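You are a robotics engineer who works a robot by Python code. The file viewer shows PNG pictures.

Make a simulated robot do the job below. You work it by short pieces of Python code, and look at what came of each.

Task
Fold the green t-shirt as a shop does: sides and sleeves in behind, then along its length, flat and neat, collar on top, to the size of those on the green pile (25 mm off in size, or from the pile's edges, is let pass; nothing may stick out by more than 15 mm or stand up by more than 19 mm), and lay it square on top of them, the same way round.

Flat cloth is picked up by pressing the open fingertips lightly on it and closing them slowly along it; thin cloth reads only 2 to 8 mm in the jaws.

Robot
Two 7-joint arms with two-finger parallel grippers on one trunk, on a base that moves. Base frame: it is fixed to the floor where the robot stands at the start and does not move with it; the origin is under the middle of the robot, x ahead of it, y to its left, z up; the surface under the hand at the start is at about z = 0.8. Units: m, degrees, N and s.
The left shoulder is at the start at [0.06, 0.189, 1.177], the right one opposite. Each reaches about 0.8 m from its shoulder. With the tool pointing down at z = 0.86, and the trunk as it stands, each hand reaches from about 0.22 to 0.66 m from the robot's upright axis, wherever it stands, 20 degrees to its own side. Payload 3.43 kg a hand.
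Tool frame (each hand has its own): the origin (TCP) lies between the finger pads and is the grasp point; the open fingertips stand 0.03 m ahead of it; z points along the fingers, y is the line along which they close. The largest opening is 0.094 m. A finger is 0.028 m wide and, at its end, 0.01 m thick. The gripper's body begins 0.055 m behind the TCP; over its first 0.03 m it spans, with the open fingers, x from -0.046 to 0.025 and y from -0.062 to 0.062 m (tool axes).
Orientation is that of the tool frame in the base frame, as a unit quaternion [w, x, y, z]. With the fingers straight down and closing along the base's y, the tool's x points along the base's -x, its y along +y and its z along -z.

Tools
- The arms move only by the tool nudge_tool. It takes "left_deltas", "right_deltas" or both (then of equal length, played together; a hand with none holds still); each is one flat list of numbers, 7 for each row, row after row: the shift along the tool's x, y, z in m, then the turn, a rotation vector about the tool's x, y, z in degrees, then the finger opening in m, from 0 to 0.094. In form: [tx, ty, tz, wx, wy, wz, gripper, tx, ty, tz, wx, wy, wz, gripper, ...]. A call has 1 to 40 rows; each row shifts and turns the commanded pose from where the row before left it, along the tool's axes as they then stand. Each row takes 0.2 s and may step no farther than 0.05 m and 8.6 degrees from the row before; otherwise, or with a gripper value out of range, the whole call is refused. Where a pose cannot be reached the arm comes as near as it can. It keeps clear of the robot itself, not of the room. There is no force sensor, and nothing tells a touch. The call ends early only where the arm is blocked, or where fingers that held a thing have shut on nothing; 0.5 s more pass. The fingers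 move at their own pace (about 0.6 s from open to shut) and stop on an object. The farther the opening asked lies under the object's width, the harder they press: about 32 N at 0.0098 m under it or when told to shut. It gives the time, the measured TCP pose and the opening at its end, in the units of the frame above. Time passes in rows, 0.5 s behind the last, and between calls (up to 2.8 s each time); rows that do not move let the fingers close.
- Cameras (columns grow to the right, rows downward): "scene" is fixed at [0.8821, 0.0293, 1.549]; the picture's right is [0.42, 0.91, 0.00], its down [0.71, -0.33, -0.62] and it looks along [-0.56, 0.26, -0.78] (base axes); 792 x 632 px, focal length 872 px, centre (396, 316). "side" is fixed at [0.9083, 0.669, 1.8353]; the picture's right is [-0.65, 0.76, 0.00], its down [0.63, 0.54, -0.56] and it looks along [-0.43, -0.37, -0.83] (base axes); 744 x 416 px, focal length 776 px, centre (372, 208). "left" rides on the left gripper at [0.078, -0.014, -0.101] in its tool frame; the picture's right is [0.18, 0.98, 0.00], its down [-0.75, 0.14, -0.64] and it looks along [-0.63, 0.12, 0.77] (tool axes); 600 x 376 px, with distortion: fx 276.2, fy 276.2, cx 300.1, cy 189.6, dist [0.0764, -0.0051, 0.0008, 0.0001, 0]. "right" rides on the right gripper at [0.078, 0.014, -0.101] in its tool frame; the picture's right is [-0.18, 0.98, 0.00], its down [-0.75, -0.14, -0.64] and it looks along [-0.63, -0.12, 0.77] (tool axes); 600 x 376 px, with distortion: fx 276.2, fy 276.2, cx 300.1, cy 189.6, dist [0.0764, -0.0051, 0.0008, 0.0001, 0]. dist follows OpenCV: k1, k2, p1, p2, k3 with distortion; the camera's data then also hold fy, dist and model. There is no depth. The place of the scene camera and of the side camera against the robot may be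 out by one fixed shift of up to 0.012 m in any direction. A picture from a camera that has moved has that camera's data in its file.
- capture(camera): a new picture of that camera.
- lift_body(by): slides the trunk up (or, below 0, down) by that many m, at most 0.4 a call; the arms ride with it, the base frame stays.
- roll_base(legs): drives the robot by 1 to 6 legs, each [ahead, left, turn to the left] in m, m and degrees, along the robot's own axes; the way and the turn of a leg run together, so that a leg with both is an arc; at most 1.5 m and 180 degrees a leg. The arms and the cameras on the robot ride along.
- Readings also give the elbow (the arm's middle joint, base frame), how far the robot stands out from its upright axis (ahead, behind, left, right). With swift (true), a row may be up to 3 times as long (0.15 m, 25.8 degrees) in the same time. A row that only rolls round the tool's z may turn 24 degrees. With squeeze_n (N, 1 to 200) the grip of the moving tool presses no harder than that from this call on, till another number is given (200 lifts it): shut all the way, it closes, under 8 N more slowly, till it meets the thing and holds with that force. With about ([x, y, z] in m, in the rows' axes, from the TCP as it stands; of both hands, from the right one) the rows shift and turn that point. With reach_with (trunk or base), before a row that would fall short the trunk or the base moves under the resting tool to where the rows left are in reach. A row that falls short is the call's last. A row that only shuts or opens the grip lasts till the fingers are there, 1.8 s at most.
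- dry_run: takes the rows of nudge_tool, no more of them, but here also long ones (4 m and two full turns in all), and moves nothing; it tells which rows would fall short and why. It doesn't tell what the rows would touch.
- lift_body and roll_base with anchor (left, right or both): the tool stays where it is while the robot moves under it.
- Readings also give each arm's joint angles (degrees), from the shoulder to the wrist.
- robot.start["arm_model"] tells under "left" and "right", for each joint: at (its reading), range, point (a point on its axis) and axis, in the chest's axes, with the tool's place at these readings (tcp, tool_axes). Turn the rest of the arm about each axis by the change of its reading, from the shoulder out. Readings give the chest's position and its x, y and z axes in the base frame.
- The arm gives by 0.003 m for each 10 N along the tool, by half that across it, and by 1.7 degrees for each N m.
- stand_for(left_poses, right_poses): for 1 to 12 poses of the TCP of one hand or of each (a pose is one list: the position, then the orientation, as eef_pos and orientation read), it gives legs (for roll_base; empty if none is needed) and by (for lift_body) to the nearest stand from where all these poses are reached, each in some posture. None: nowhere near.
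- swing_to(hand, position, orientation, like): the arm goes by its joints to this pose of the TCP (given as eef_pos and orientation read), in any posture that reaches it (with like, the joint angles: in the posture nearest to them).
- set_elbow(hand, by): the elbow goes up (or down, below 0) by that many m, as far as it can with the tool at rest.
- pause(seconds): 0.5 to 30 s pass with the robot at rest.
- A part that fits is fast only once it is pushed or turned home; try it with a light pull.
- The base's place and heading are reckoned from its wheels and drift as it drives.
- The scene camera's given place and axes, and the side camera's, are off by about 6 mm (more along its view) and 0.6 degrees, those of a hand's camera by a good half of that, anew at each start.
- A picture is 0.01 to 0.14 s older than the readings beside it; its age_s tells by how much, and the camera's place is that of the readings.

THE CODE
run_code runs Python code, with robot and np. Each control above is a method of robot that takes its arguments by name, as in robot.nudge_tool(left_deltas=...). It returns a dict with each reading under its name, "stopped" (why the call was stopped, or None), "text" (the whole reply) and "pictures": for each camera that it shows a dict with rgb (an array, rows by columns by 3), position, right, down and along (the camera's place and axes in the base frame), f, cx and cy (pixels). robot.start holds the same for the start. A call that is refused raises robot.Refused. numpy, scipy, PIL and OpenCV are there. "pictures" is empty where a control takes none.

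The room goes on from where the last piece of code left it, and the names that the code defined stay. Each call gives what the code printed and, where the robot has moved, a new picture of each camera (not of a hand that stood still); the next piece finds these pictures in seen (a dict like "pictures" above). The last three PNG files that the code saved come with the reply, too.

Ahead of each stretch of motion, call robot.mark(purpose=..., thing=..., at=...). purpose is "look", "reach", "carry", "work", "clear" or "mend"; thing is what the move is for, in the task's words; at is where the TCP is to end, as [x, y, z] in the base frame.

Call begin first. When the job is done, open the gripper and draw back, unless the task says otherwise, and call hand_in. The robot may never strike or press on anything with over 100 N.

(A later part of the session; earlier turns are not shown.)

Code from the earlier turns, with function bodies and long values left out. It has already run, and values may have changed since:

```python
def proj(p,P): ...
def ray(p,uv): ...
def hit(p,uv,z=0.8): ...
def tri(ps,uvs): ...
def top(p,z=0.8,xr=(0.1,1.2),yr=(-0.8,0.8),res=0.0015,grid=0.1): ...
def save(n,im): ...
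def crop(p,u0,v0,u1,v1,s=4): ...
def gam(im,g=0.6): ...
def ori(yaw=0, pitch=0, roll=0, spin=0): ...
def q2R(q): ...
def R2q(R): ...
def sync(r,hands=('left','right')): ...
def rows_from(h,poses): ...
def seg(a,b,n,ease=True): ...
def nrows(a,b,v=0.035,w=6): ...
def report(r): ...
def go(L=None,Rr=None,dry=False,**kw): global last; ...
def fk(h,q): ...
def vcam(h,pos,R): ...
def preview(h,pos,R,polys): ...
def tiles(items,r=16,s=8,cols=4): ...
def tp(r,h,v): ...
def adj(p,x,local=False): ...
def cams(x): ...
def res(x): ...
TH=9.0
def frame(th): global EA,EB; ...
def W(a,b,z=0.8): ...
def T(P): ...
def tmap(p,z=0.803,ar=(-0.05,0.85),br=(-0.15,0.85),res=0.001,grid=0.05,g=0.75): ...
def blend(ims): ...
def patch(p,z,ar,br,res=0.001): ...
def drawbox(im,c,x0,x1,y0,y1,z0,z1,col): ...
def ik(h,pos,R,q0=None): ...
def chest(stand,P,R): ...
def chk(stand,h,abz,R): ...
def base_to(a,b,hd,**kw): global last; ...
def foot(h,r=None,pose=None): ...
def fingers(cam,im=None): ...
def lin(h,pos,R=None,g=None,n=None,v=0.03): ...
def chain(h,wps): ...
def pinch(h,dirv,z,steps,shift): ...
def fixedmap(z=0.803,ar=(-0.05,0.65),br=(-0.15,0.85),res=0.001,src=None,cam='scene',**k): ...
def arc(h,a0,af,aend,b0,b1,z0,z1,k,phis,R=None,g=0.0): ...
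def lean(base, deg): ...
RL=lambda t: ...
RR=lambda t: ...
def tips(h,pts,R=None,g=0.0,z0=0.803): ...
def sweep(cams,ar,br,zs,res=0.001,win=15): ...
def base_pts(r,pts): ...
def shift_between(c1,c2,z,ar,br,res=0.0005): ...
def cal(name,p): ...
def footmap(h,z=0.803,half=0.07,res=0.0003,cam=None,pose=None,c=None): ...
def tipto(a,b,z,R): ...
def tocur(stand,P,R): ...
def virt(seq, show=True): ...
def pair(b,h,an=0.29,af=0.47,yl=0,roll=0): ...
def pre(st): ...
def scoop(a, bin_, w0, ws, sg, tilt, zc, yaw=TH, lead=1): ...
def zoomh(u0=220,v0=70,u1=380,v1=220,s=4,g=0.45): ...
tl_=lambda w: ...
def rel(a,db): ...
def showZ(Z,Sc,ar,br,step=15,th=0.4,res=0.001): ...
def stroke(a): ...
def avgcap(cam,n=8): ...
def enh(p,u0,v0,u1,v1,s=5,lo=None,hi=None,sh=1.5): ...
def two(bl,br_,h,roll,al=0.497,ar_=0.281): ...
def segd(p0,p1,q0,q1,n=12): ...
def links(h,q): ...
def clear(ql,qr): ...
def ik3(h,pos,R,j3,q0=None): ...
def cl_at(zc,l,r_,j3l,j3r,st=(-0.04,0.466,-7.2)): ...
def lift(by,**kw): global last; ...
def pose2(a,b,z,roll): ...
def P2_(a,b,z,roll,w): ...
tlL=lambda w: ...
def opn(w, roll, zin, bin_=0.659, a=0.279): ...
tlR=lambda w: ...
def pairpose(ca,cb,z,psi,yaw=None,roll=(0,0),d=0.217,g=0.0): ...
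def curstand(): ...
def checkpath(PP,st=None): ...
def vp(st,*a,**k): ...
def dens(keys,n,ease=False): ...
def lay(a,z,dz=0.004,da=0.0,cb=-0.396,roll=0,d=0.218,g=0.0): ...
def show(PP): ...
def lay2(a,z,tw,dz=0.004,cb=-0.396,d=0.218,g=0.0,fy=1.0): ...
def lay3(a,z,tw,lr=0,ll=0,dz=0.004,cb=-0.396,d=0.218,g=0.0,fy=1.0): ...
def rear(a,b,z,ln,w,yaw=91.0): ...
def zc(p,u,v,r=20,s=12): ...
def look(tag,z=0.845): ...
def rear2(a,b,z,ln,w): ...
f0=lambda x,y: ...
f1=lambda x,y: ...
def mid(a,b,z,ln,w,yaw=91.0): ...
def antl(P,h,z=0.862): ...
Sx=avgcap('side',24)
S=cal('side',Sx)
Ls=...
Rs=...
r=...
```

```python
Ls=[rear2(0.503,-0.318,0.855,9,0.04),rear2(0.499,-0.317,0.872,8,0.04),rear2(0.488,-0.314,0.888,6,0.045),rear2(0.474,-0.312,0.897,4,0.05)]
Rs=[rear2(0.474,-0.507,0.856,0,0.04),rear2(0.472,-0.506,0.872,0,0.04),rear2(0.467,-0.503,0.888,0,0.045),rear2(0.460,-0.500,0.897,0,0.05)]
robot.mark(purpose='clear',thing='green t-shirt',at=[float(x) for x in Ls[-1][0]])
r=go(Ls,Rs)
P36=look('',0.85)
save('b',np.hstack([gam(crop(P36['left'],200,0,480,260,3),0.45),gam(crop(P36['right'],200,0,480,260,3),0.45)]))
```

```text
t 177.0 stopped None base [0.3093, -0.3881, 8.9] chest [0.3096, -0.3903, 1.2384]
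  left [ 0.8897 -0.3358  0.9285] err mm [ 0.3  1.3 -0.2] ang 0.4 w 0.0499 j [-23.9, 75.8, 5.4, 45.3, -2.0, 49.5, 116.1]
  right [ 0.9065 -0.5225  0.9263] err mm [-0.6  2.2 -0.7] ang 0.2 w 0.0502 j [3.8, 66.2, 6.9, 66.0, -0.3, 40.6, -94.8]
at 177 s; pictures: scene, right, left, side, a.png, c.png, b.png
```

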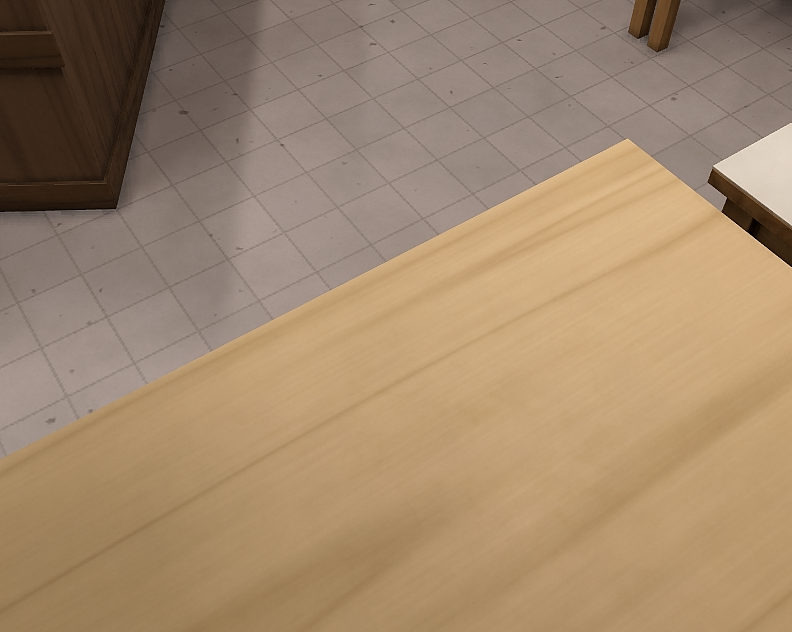

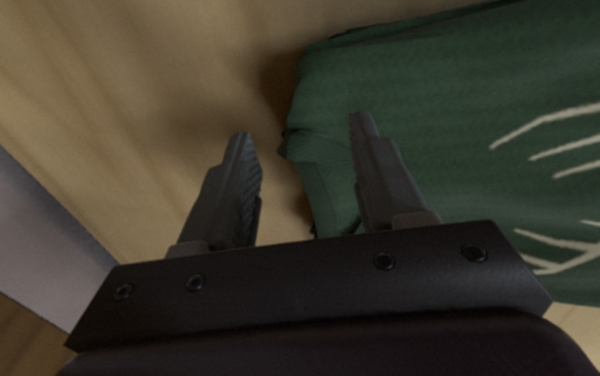

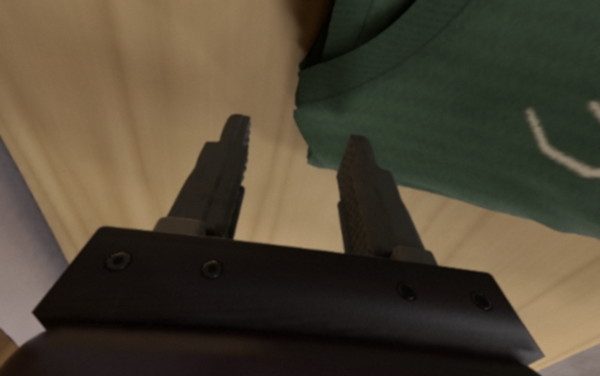

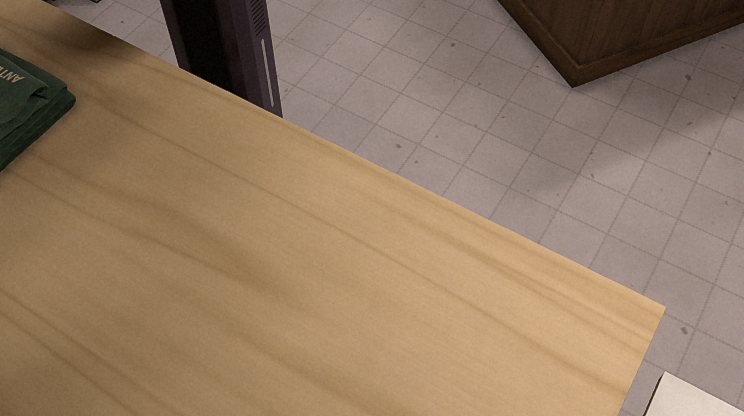

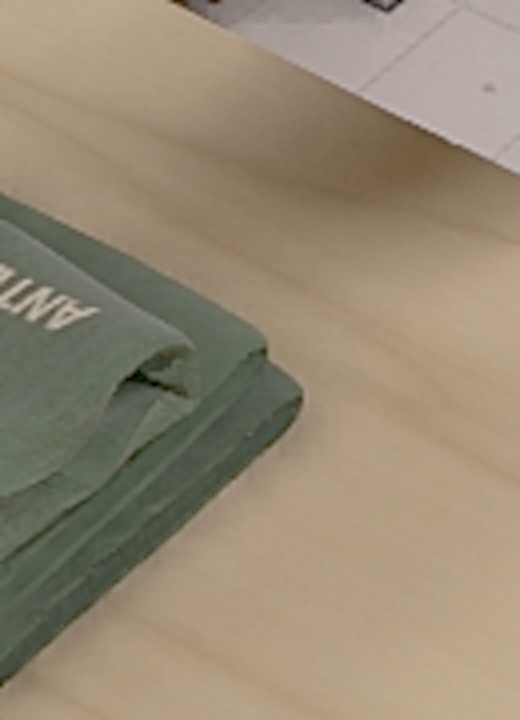

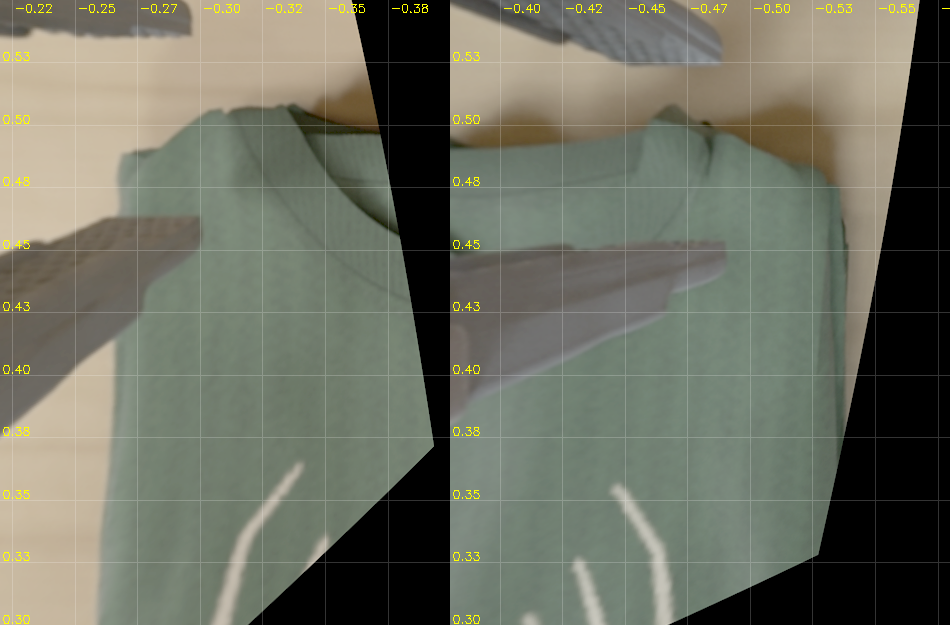

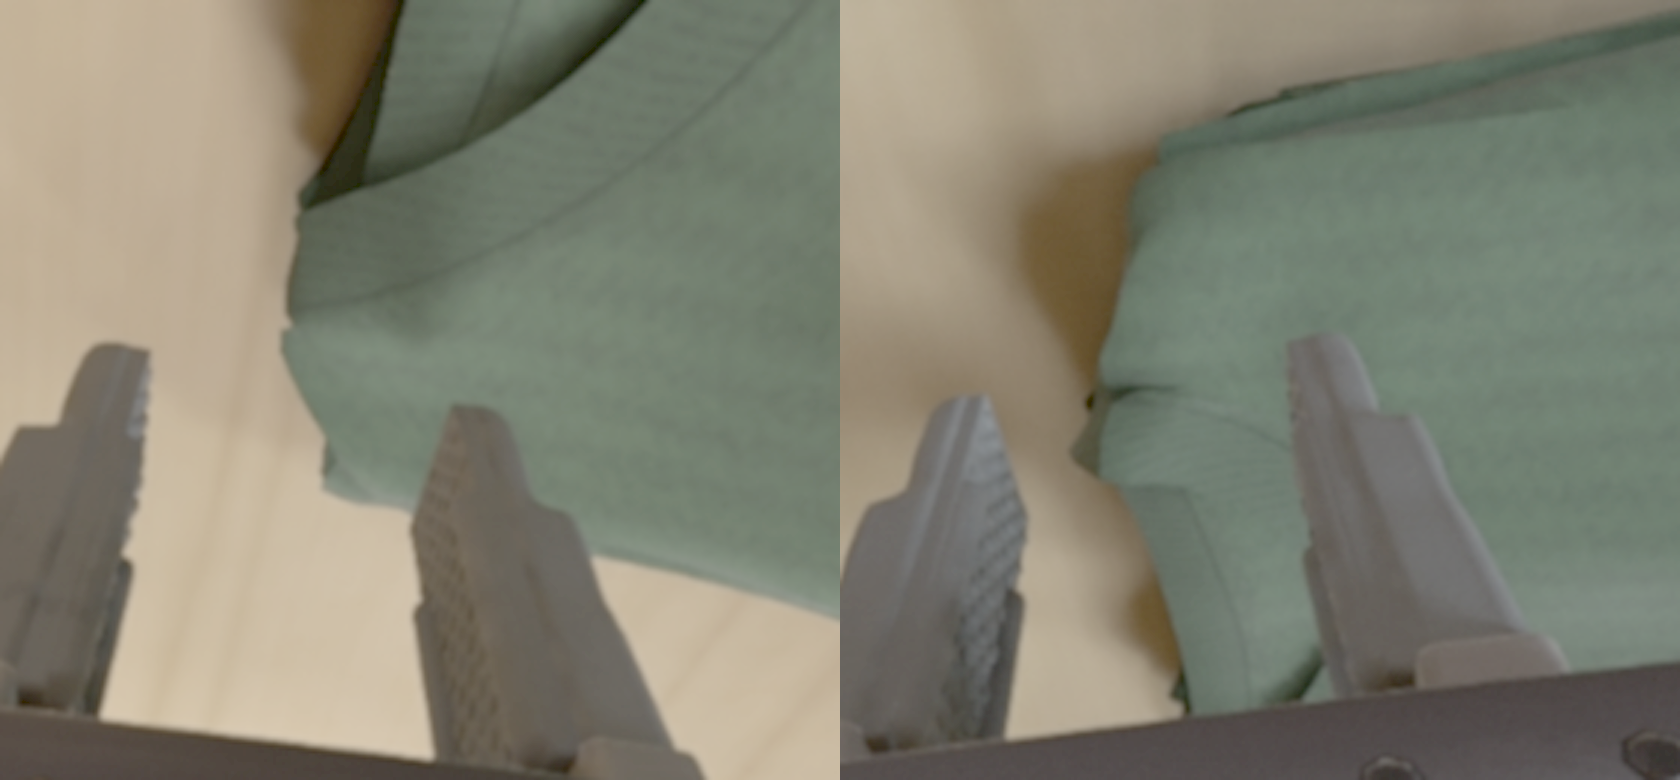

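```python
Ls=[mid(0.485,-0.308,0.915,3,0.055),mid(0.455,-0.303,0.945,2,0.06),mid(0.42,-0.298,0.972,1,0.06),mid(0.38,-0.293,0.992,0,0.06),mid(0.34,-0.290,1.003,0,0.06),mid(0.31,-0.288,1.006,0,0.06)]
Rs=[mid(0.475,-0.500,0.915,0,0.055),mid(0.45,-0.500,0.945,0,0.06),mid(0.417,-0.500,0.972,0,0.06),mid(0.38,-0.500,0.992,0,0.06),mid(0.34,-0.500,1.003,0,0.06),mid(0.31,-0.500,1.006,0,0.06)]
r=go(Ls,Rs,dry=True)
if 'every row' in r['text']:
    robot.mark(purpose='mend',thing='green t-shirt',at=[float(x) for x in tipto(0.19,-0.395,0.85,Ls[-1][1])])
    r=go(Ls,Rs)
    P37={c:avgcap(c,12) for c in ['side','left','right']}
    save('a',tmap(P37['right'],0.86,(0.10,0.55),(-0.58,-0.20),0.0004,0.025,0.5))
    save('b',tmap(P37['left'],0.86,(0.10,0.55),(-0.42,-0.20),0.0004,0.025,0.5))
```

```text
every row is in reach
t 178.6 stopped None base [0.3093, -0.3881, 8.9] chest [0.3075, -0.3904, 1.2416]
  left [ 0.7009 -0.3412  1.0356] err mm [-0.2  1.9 -0.4] ang 0.2 w 0.0597 j [-30.8, 29.0, 21.7, 98.2, 0.2, 31.1, 121.5]
  right [ 0.7331 -0.5503  1.0363] err mm [-1.2  2.2  0.3] ang 0.3 w 0.0603 j [5.8, 23.5, 20.5, 112.8, -0.4, 22.8, -96.6]
at 179 s; pictures: scene, right, left, side, a.png, b.png
```

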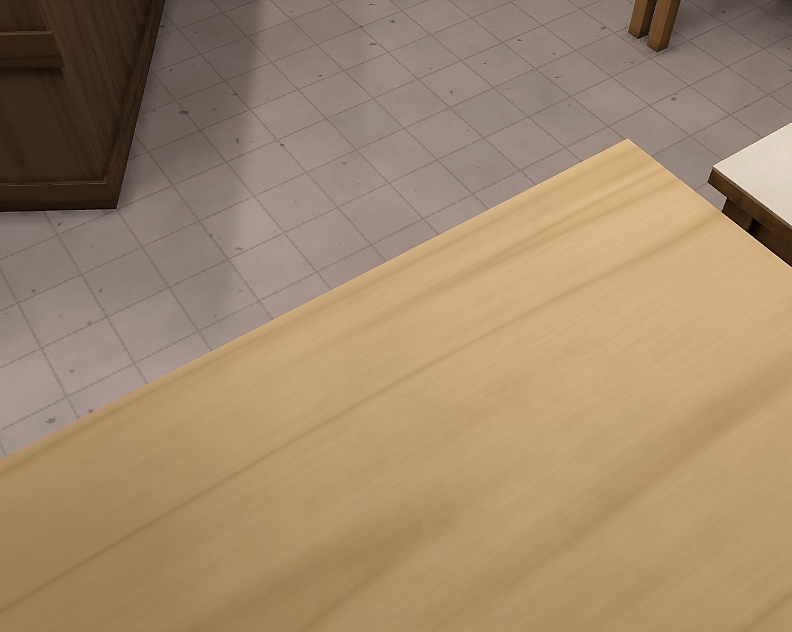

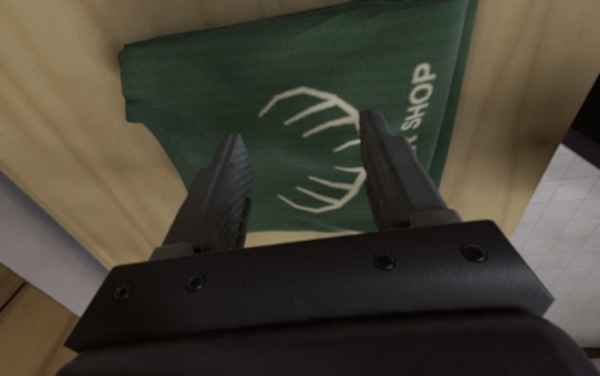

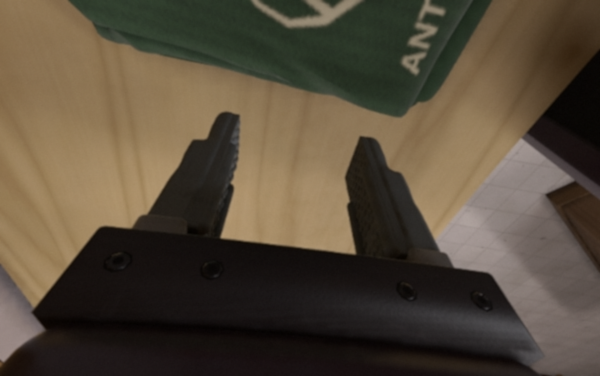

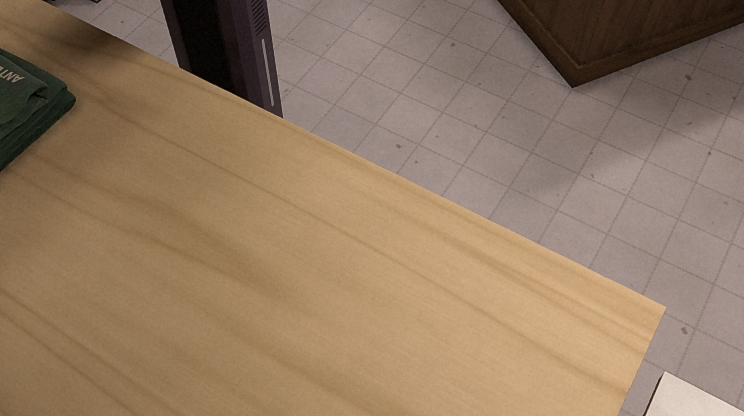

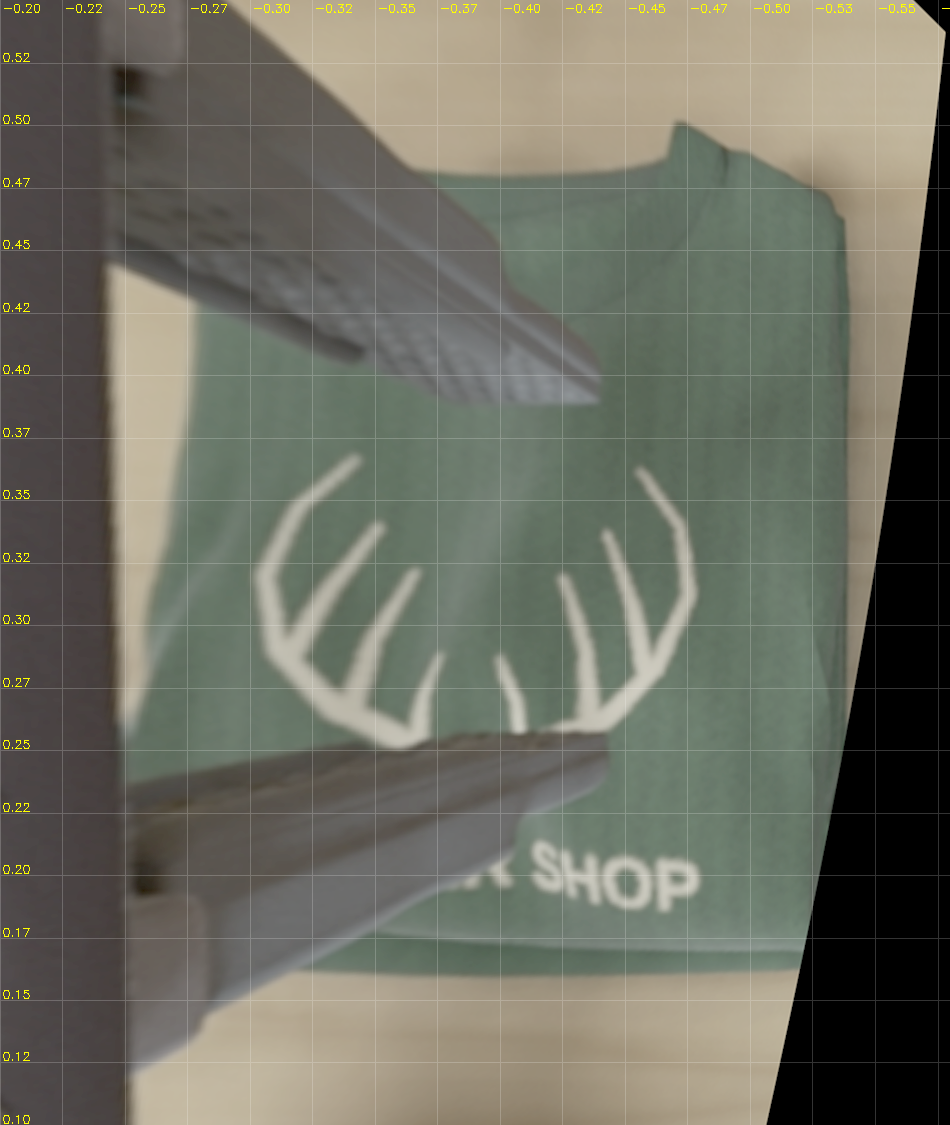

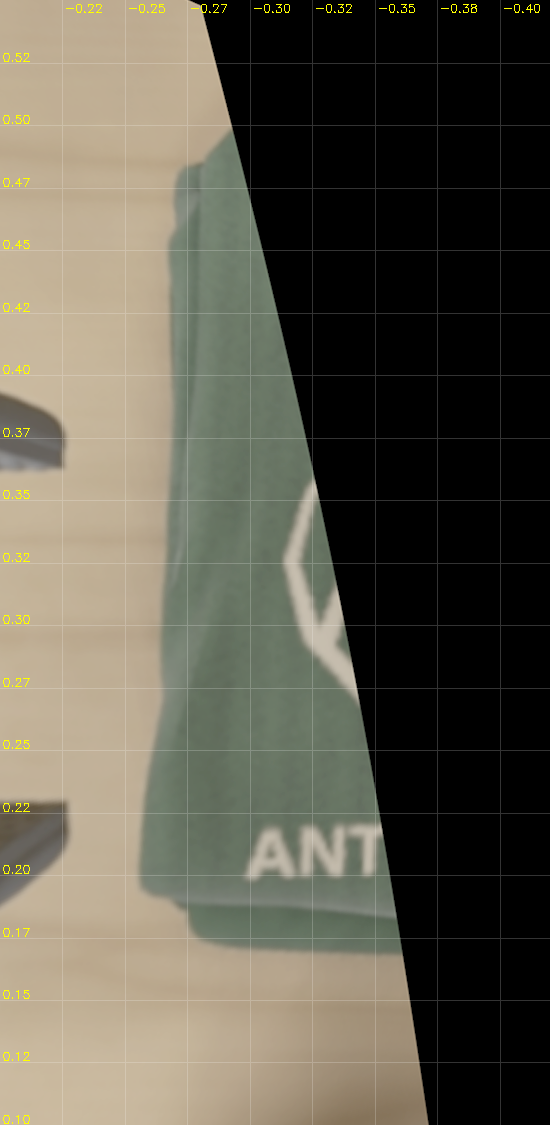

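```python
def far(a,b,z,ln,w,yaw=91.0):
    R=lean(ori(TH+yaw,0,0),ln)
    return (W(a,b,z)-R.apply([0,-max(w,0.005)/2,0.03]),R,w)
Ls=[far(0.325,-0.289,1.000,0,0.07),far(0.298,-0.292,0.980,0,0.08),far(0.275,-0.296,0.948,0,0.09),far(0.258,-0.299,0.912,0,0.09),far(0.250,-0.300,0.880,0,0.09),far(0.248,-0.300,0.861,0,0.09),far(0.248,-0.300,0.852,0,0.09)]
Rs=[far(0.323,-0.499,1.000,0,0.07),far(0.293,-0.497,0.980,0,0.08),far(0.265,-0.494,0.948,0,0.09),far(0.243,-0.492,0.912,0,0.09),far(0.231,-0.491,0.880,0,0.09),far(0.228,-0.491,0.861,0,0.09),far(0.228,-0.491,0.852,0,0.09)]
checkpath(list(zip(Ls,Rs)))
r=go(Ls,Rs,dry=True)
def look2(z=0.86):
    P={c:avgcap(c,8) for c in ['side','left','right']}
    save('a',np.hstack([gam(crop(P['side'],0,20,100,170,4),0.5),np.vstack([tmap(cal('side',P['side']),0.864,(0.10,0.30),(-0.45,-0.20),0.0005,0.025,0.5),np.zeros((200,500,3),np.uint8)])]))
    save('b',np.hstack([gam(crop(P['left'],160,0,440,240,3),0.45),gam(crop(P['right'],160,0,440,240,3),0.45)]))
    save('c',np.hstack([tmap(P['left'],z,(0.10,0.42),(-0.40,-0.22),0.0004,0.025,0.45),tmap(P['right'],z,(0.10,0.42),(-0.58,-0.38),0.0004,0.025,0.45)]))
    return P
if 'every row' in r['text']:
    robot.mark(purpose='mend',thing='green t-shirt',at=[float(x) for x in Ls[-1][0]])
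    r=go(Ls,Rs)
    P38=look2()
```

```text
[-33  28  22 102   0  28 124] [  7  23  21 118   0  19 -98] 0 0 (55, 'cam', 'hand')
[-36  29  22 108   0  21 127] [  7  24  21 126   0  10 -98] 0 0 (50, 'cam', 'hand')
[-40  33  22 112   0  13 130] [   8   30   21  132    2   -2 -101] 0 0 (44, 'cam', 'hand')
[-42  39  22 112   1   7 132] [  8  38  21 134   0 -13 -99] 0 0 (39, 'cam', 'hand')
[-43  45  22 111   3   2 132] [  8  47  21 133   0 -20 -99] 0 0 (38, 'cam', 'hand')
[-44  49  22 110 -28   0 163] [  8  51  21 131   0 -23 -99] 0 0 (38, 'cam', 'hand')
[-43  49  25 107 164   0 -29] [  8  53  21 130   0 -24 -99] 0 0 (38, 'cam', 'hand')
every row is in reach
t 181.9 stopped None base [0.3093, -0.3881, 8.9] chest [0.3075, -0.3911, 1.2385]
  left [ 0.5976 -0.3716  0.8825] err mm [0.1 0.8 0.5] ang 0.5 w 0.0896 j [-43.1, 43.9, 32.3, 102.6, -0.5, 0.7, 134.6]
  right [ 0.6071 -0.5618  0.8817] err mm [-0.5  2.4 -0.3] ang 0.4 w 0.0902 j [7.0, 34.5, 47.6, 113.8, 1.0, -16.2, -99.1]
at 182 s; pictures: scene, right, left, side, a.png, b.png, c.png
```

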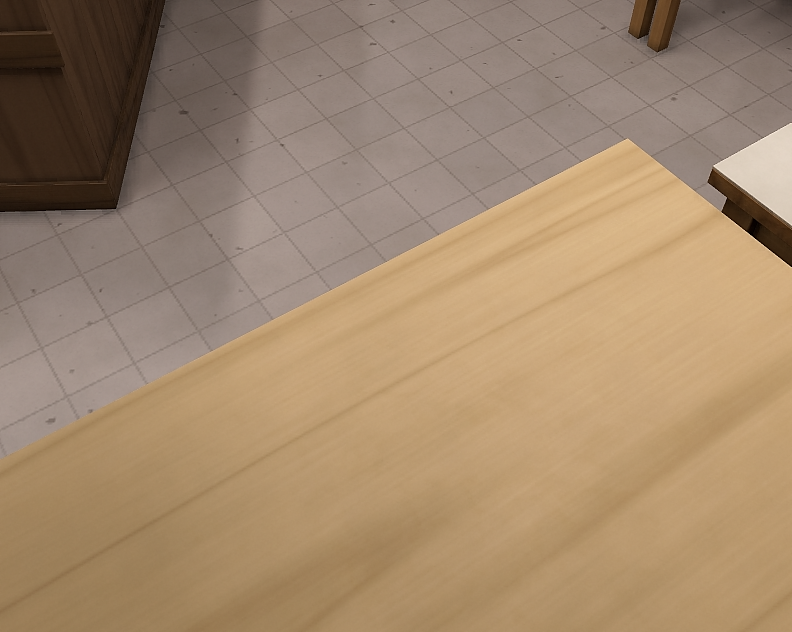

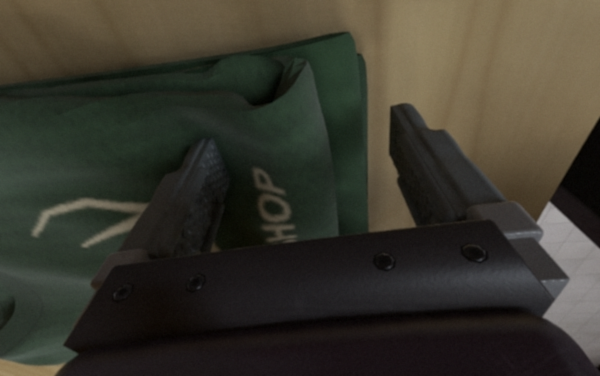

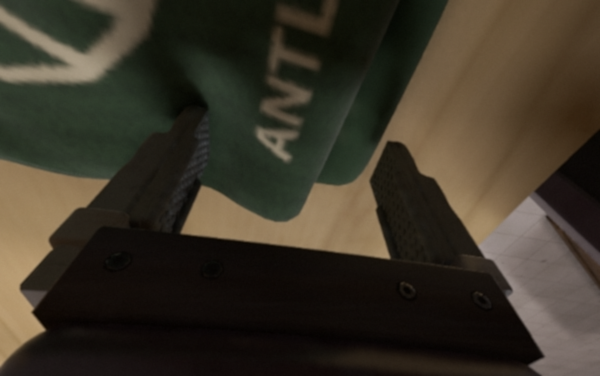

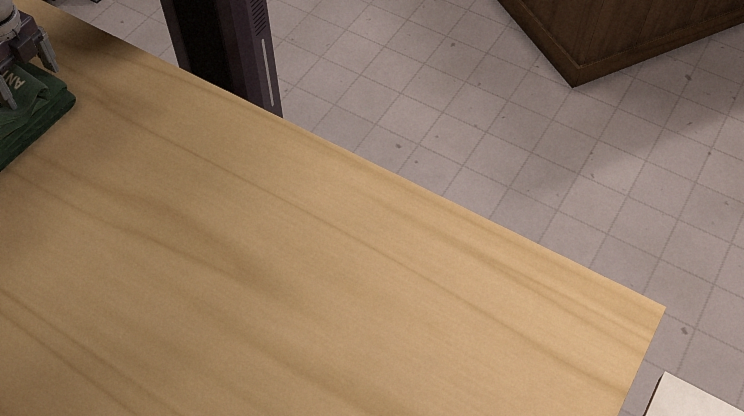

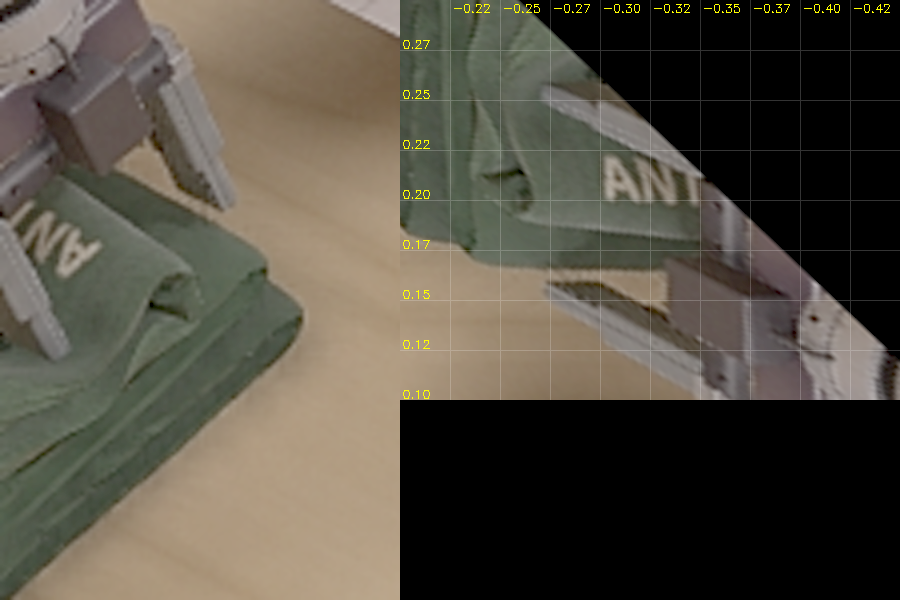

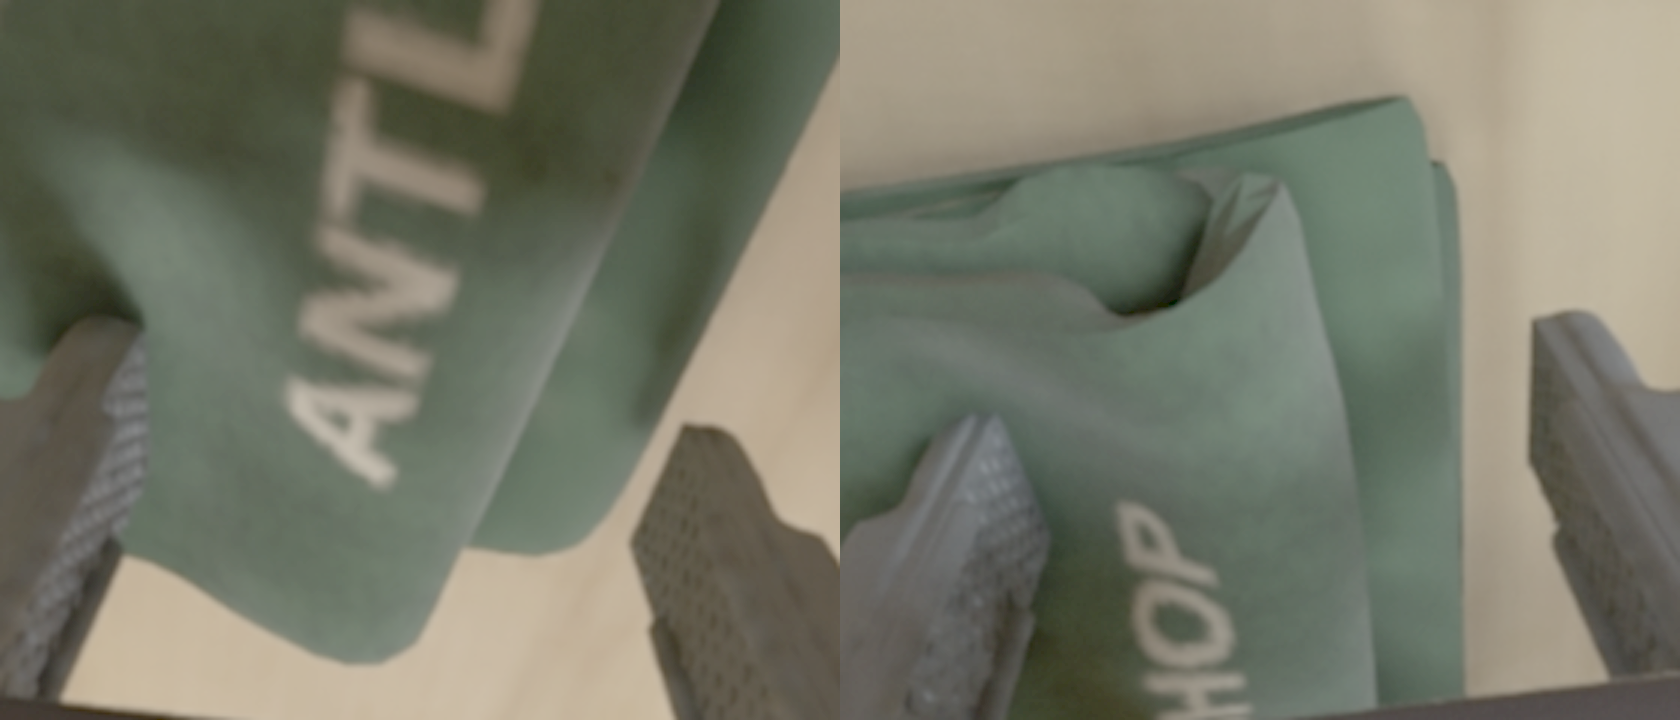

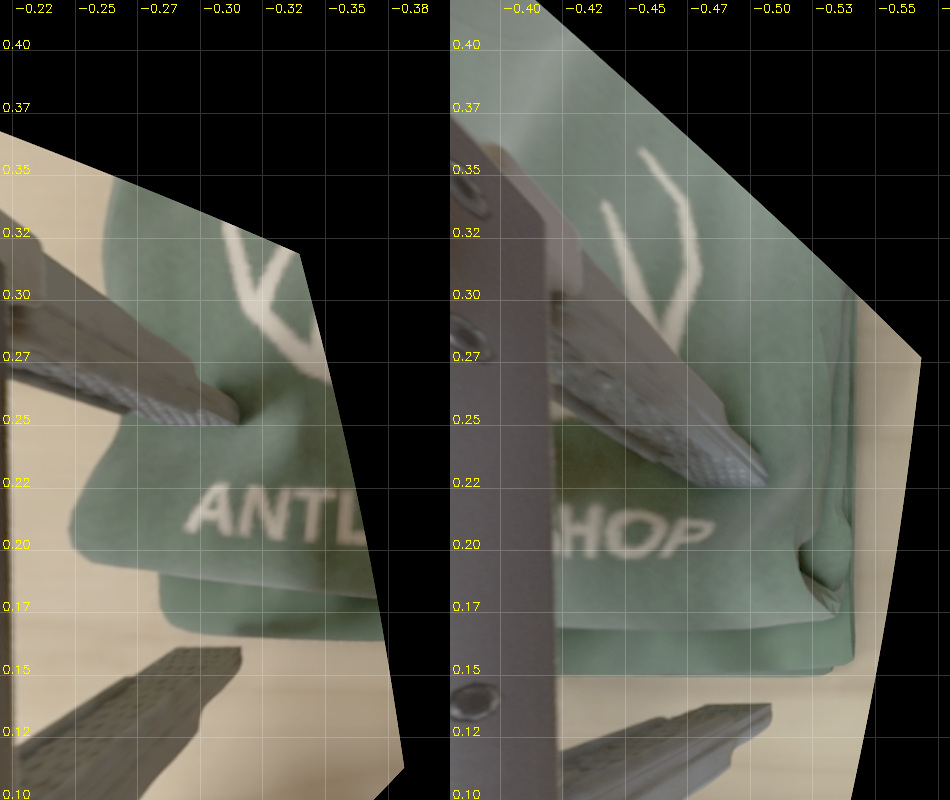

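```python
Ls=[far(0.247,-0.300,0.851,0,0.09),far(0.242,-0.300,0.851,0,0.09),far(0.235,-0.300,0.851,0,0.09),far(0.228,-0.300,0.851,0,0.09)]
Rs=[far(0.228,-0.491,0.850,0,0.09),far(0.224,-0.491,0.8495,0,0.09),far(0.219,-0.491,0.8495,0,0.09),far(0.214,-0.491,0.8495,0,0.09)]
r=go(Ls,Rs,dry=True)
if 'every row' in r['text']:
    robot.mark(purpose='mend',thing='green t-shirt',at=[float(x) for x in Ls[-1][0]])
    r=go(Ls,Rs)
    P39=look2()
```

```text
every row is in reach
t 183.1 stopped None base [0.3093, -0.3881, 8.9] chest [0.3078, -0.3909, 1.2385]
  left [ 0.5781 -0.3745  0.8811] err mm [0.4 1.1 0.1] ang 0.2 w 0.0899 j [-45.8, 42.9, 33.7, 104.7, 2.4, -1.7, 134.3]
  right [ 0.5939 -0.5637  0.8792] err mm [ 0.1  2.7 -0.3] ang 0.5 w 0.0905 j [7.5, 34.4, 49.5, 115.0, 0.7, -19.3, -99.3]
at 183 s; pictures: scene, right, left, side, a.png, b.png, c.png
```

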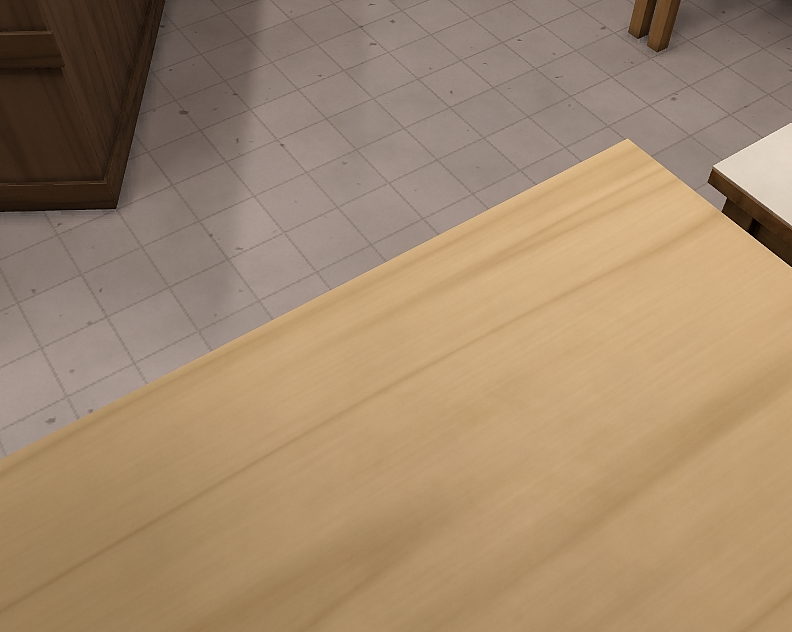

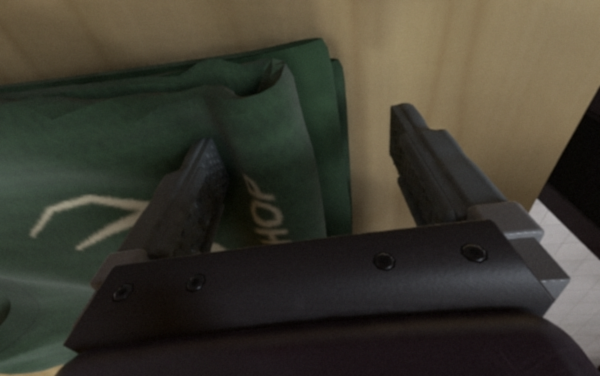

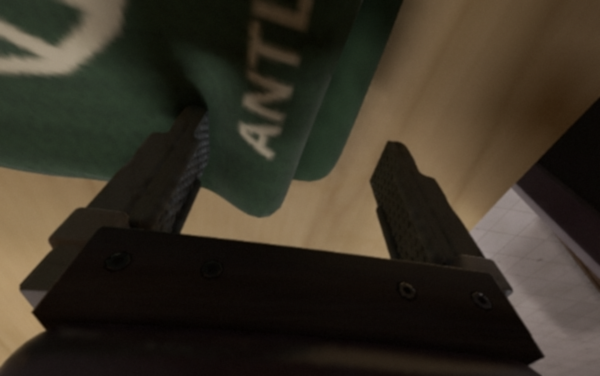

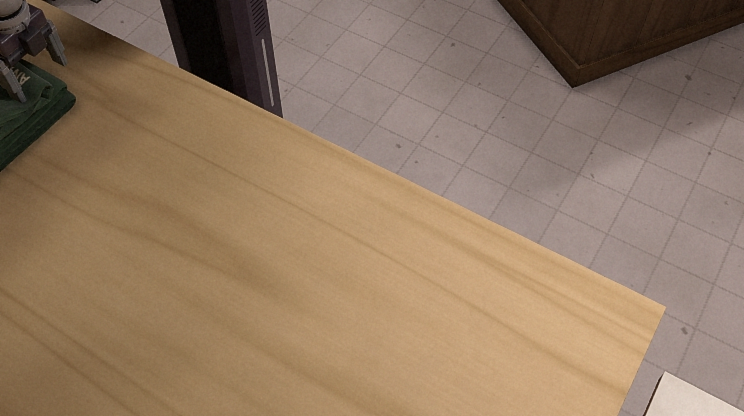

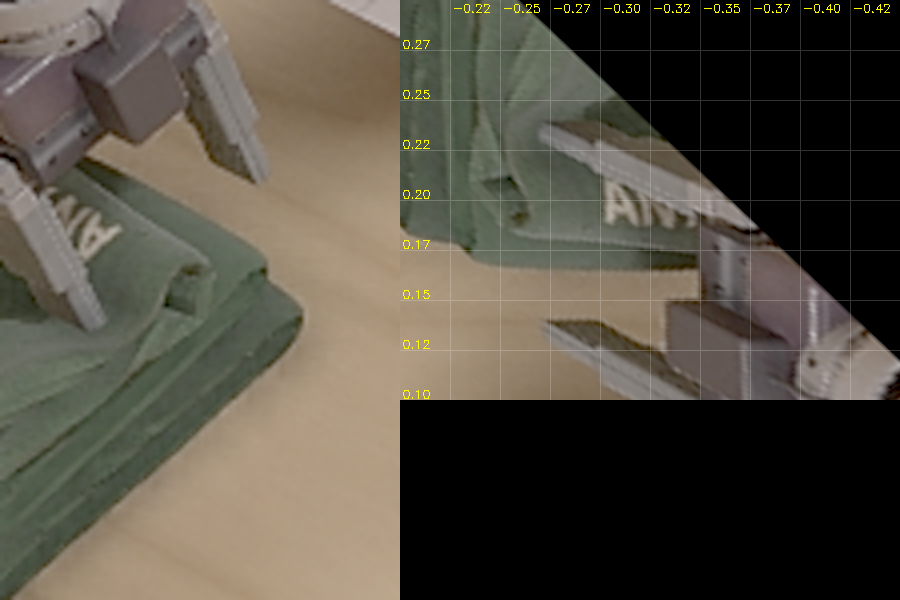

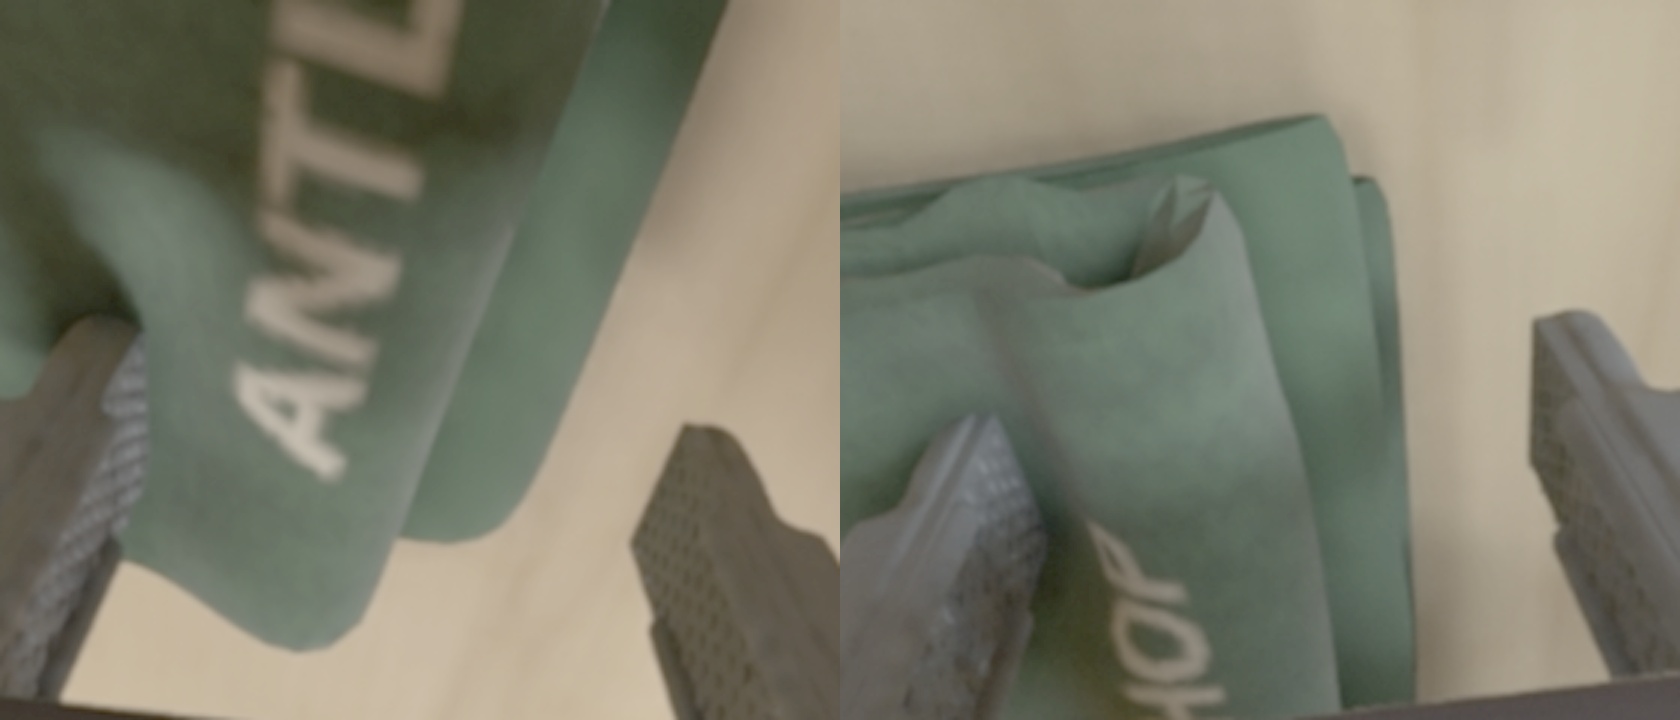

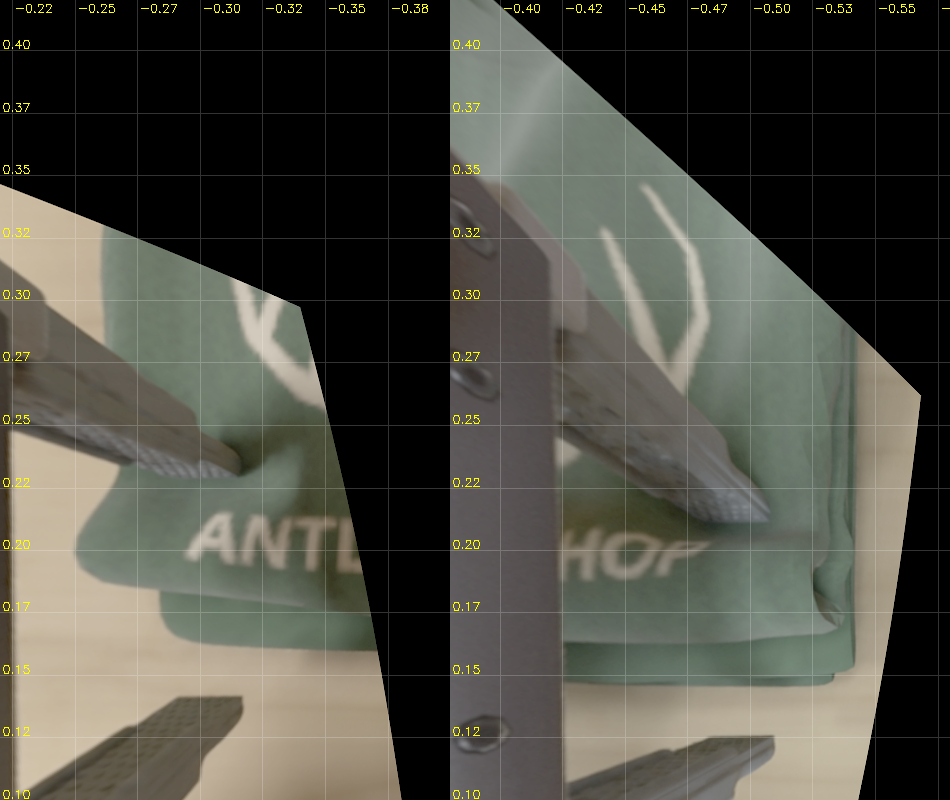

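```python
Ls=[far(0.231,-0.300,0.868,0,0.09),far(0.230,-0.298,0.888,0,0.085),mid(0.192,-0.291,0.900,0,0.055),mid(0.197,-0.284,0.902,0,0.025),mid(0.199,-0.281,0.897,0,0.0),mid(0.199,-0.280,0.886,0,0.0),mid(0.199,-0.280,0.874,0,0.0),mid(0.199,-0.280,0.863,0,0.0),mid(0.199,-0.280,0.854,0,0.0),mid(0.199,-0.280,0.850,0,0.0)]
Rs=[far(0.217,-0.491,0.867,0,0.09),far(0.216,-0.494,0.888,0,0.085),mid(0.176,-0.502,0.900,0,0.055),mid(0.179,-0.509,0.902,0,0.025),mid(0.181,-0.512,0.897,0,0.0),mid(0.181,-0.513,0.886,0,0.0),mid(0.181,-0.513,0.874,0,0.0),mid(0.181,-0.513,0.863,0,0.0),mid(0.181,-0.513,0.854,0,0.0),mid(0.181,-0.513,0.849,0,0.0)]
r=go(Ls,Rs,dry=True)
if 'every row' in r['text']:
    robot.mark(purpose='work',thing='green t-shirt',at=[float(x) for x in Ls[-1][0]])
    r=go(Ls,Rs)
    P40=look2(0.85)
```

```text
every row is in reach
t 185.5 stopped None base [0.3093, -0.3881, 8.9] chest [0.3076, -0.3908, 1.2387]
  left [ 0.5902 -0.3518  0.8804] err mm [-0.   0.7  0.4] ang 0.1 w 0.0 j [-40.8, 42.2, 35.3, 103.9, 0.9, -1.6, 130.9]
  right [ 0.6085 -0.5838  0.8801] err mm [-0.4  1.7  1.1] ang 0.1 w 0.0 j [13.1, 35.0, 47.5, 113.2, 0.2, -15.8, -104.6]
at 185 s; pictures: scene, right, left, side, a.png, b.png, c.png
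```

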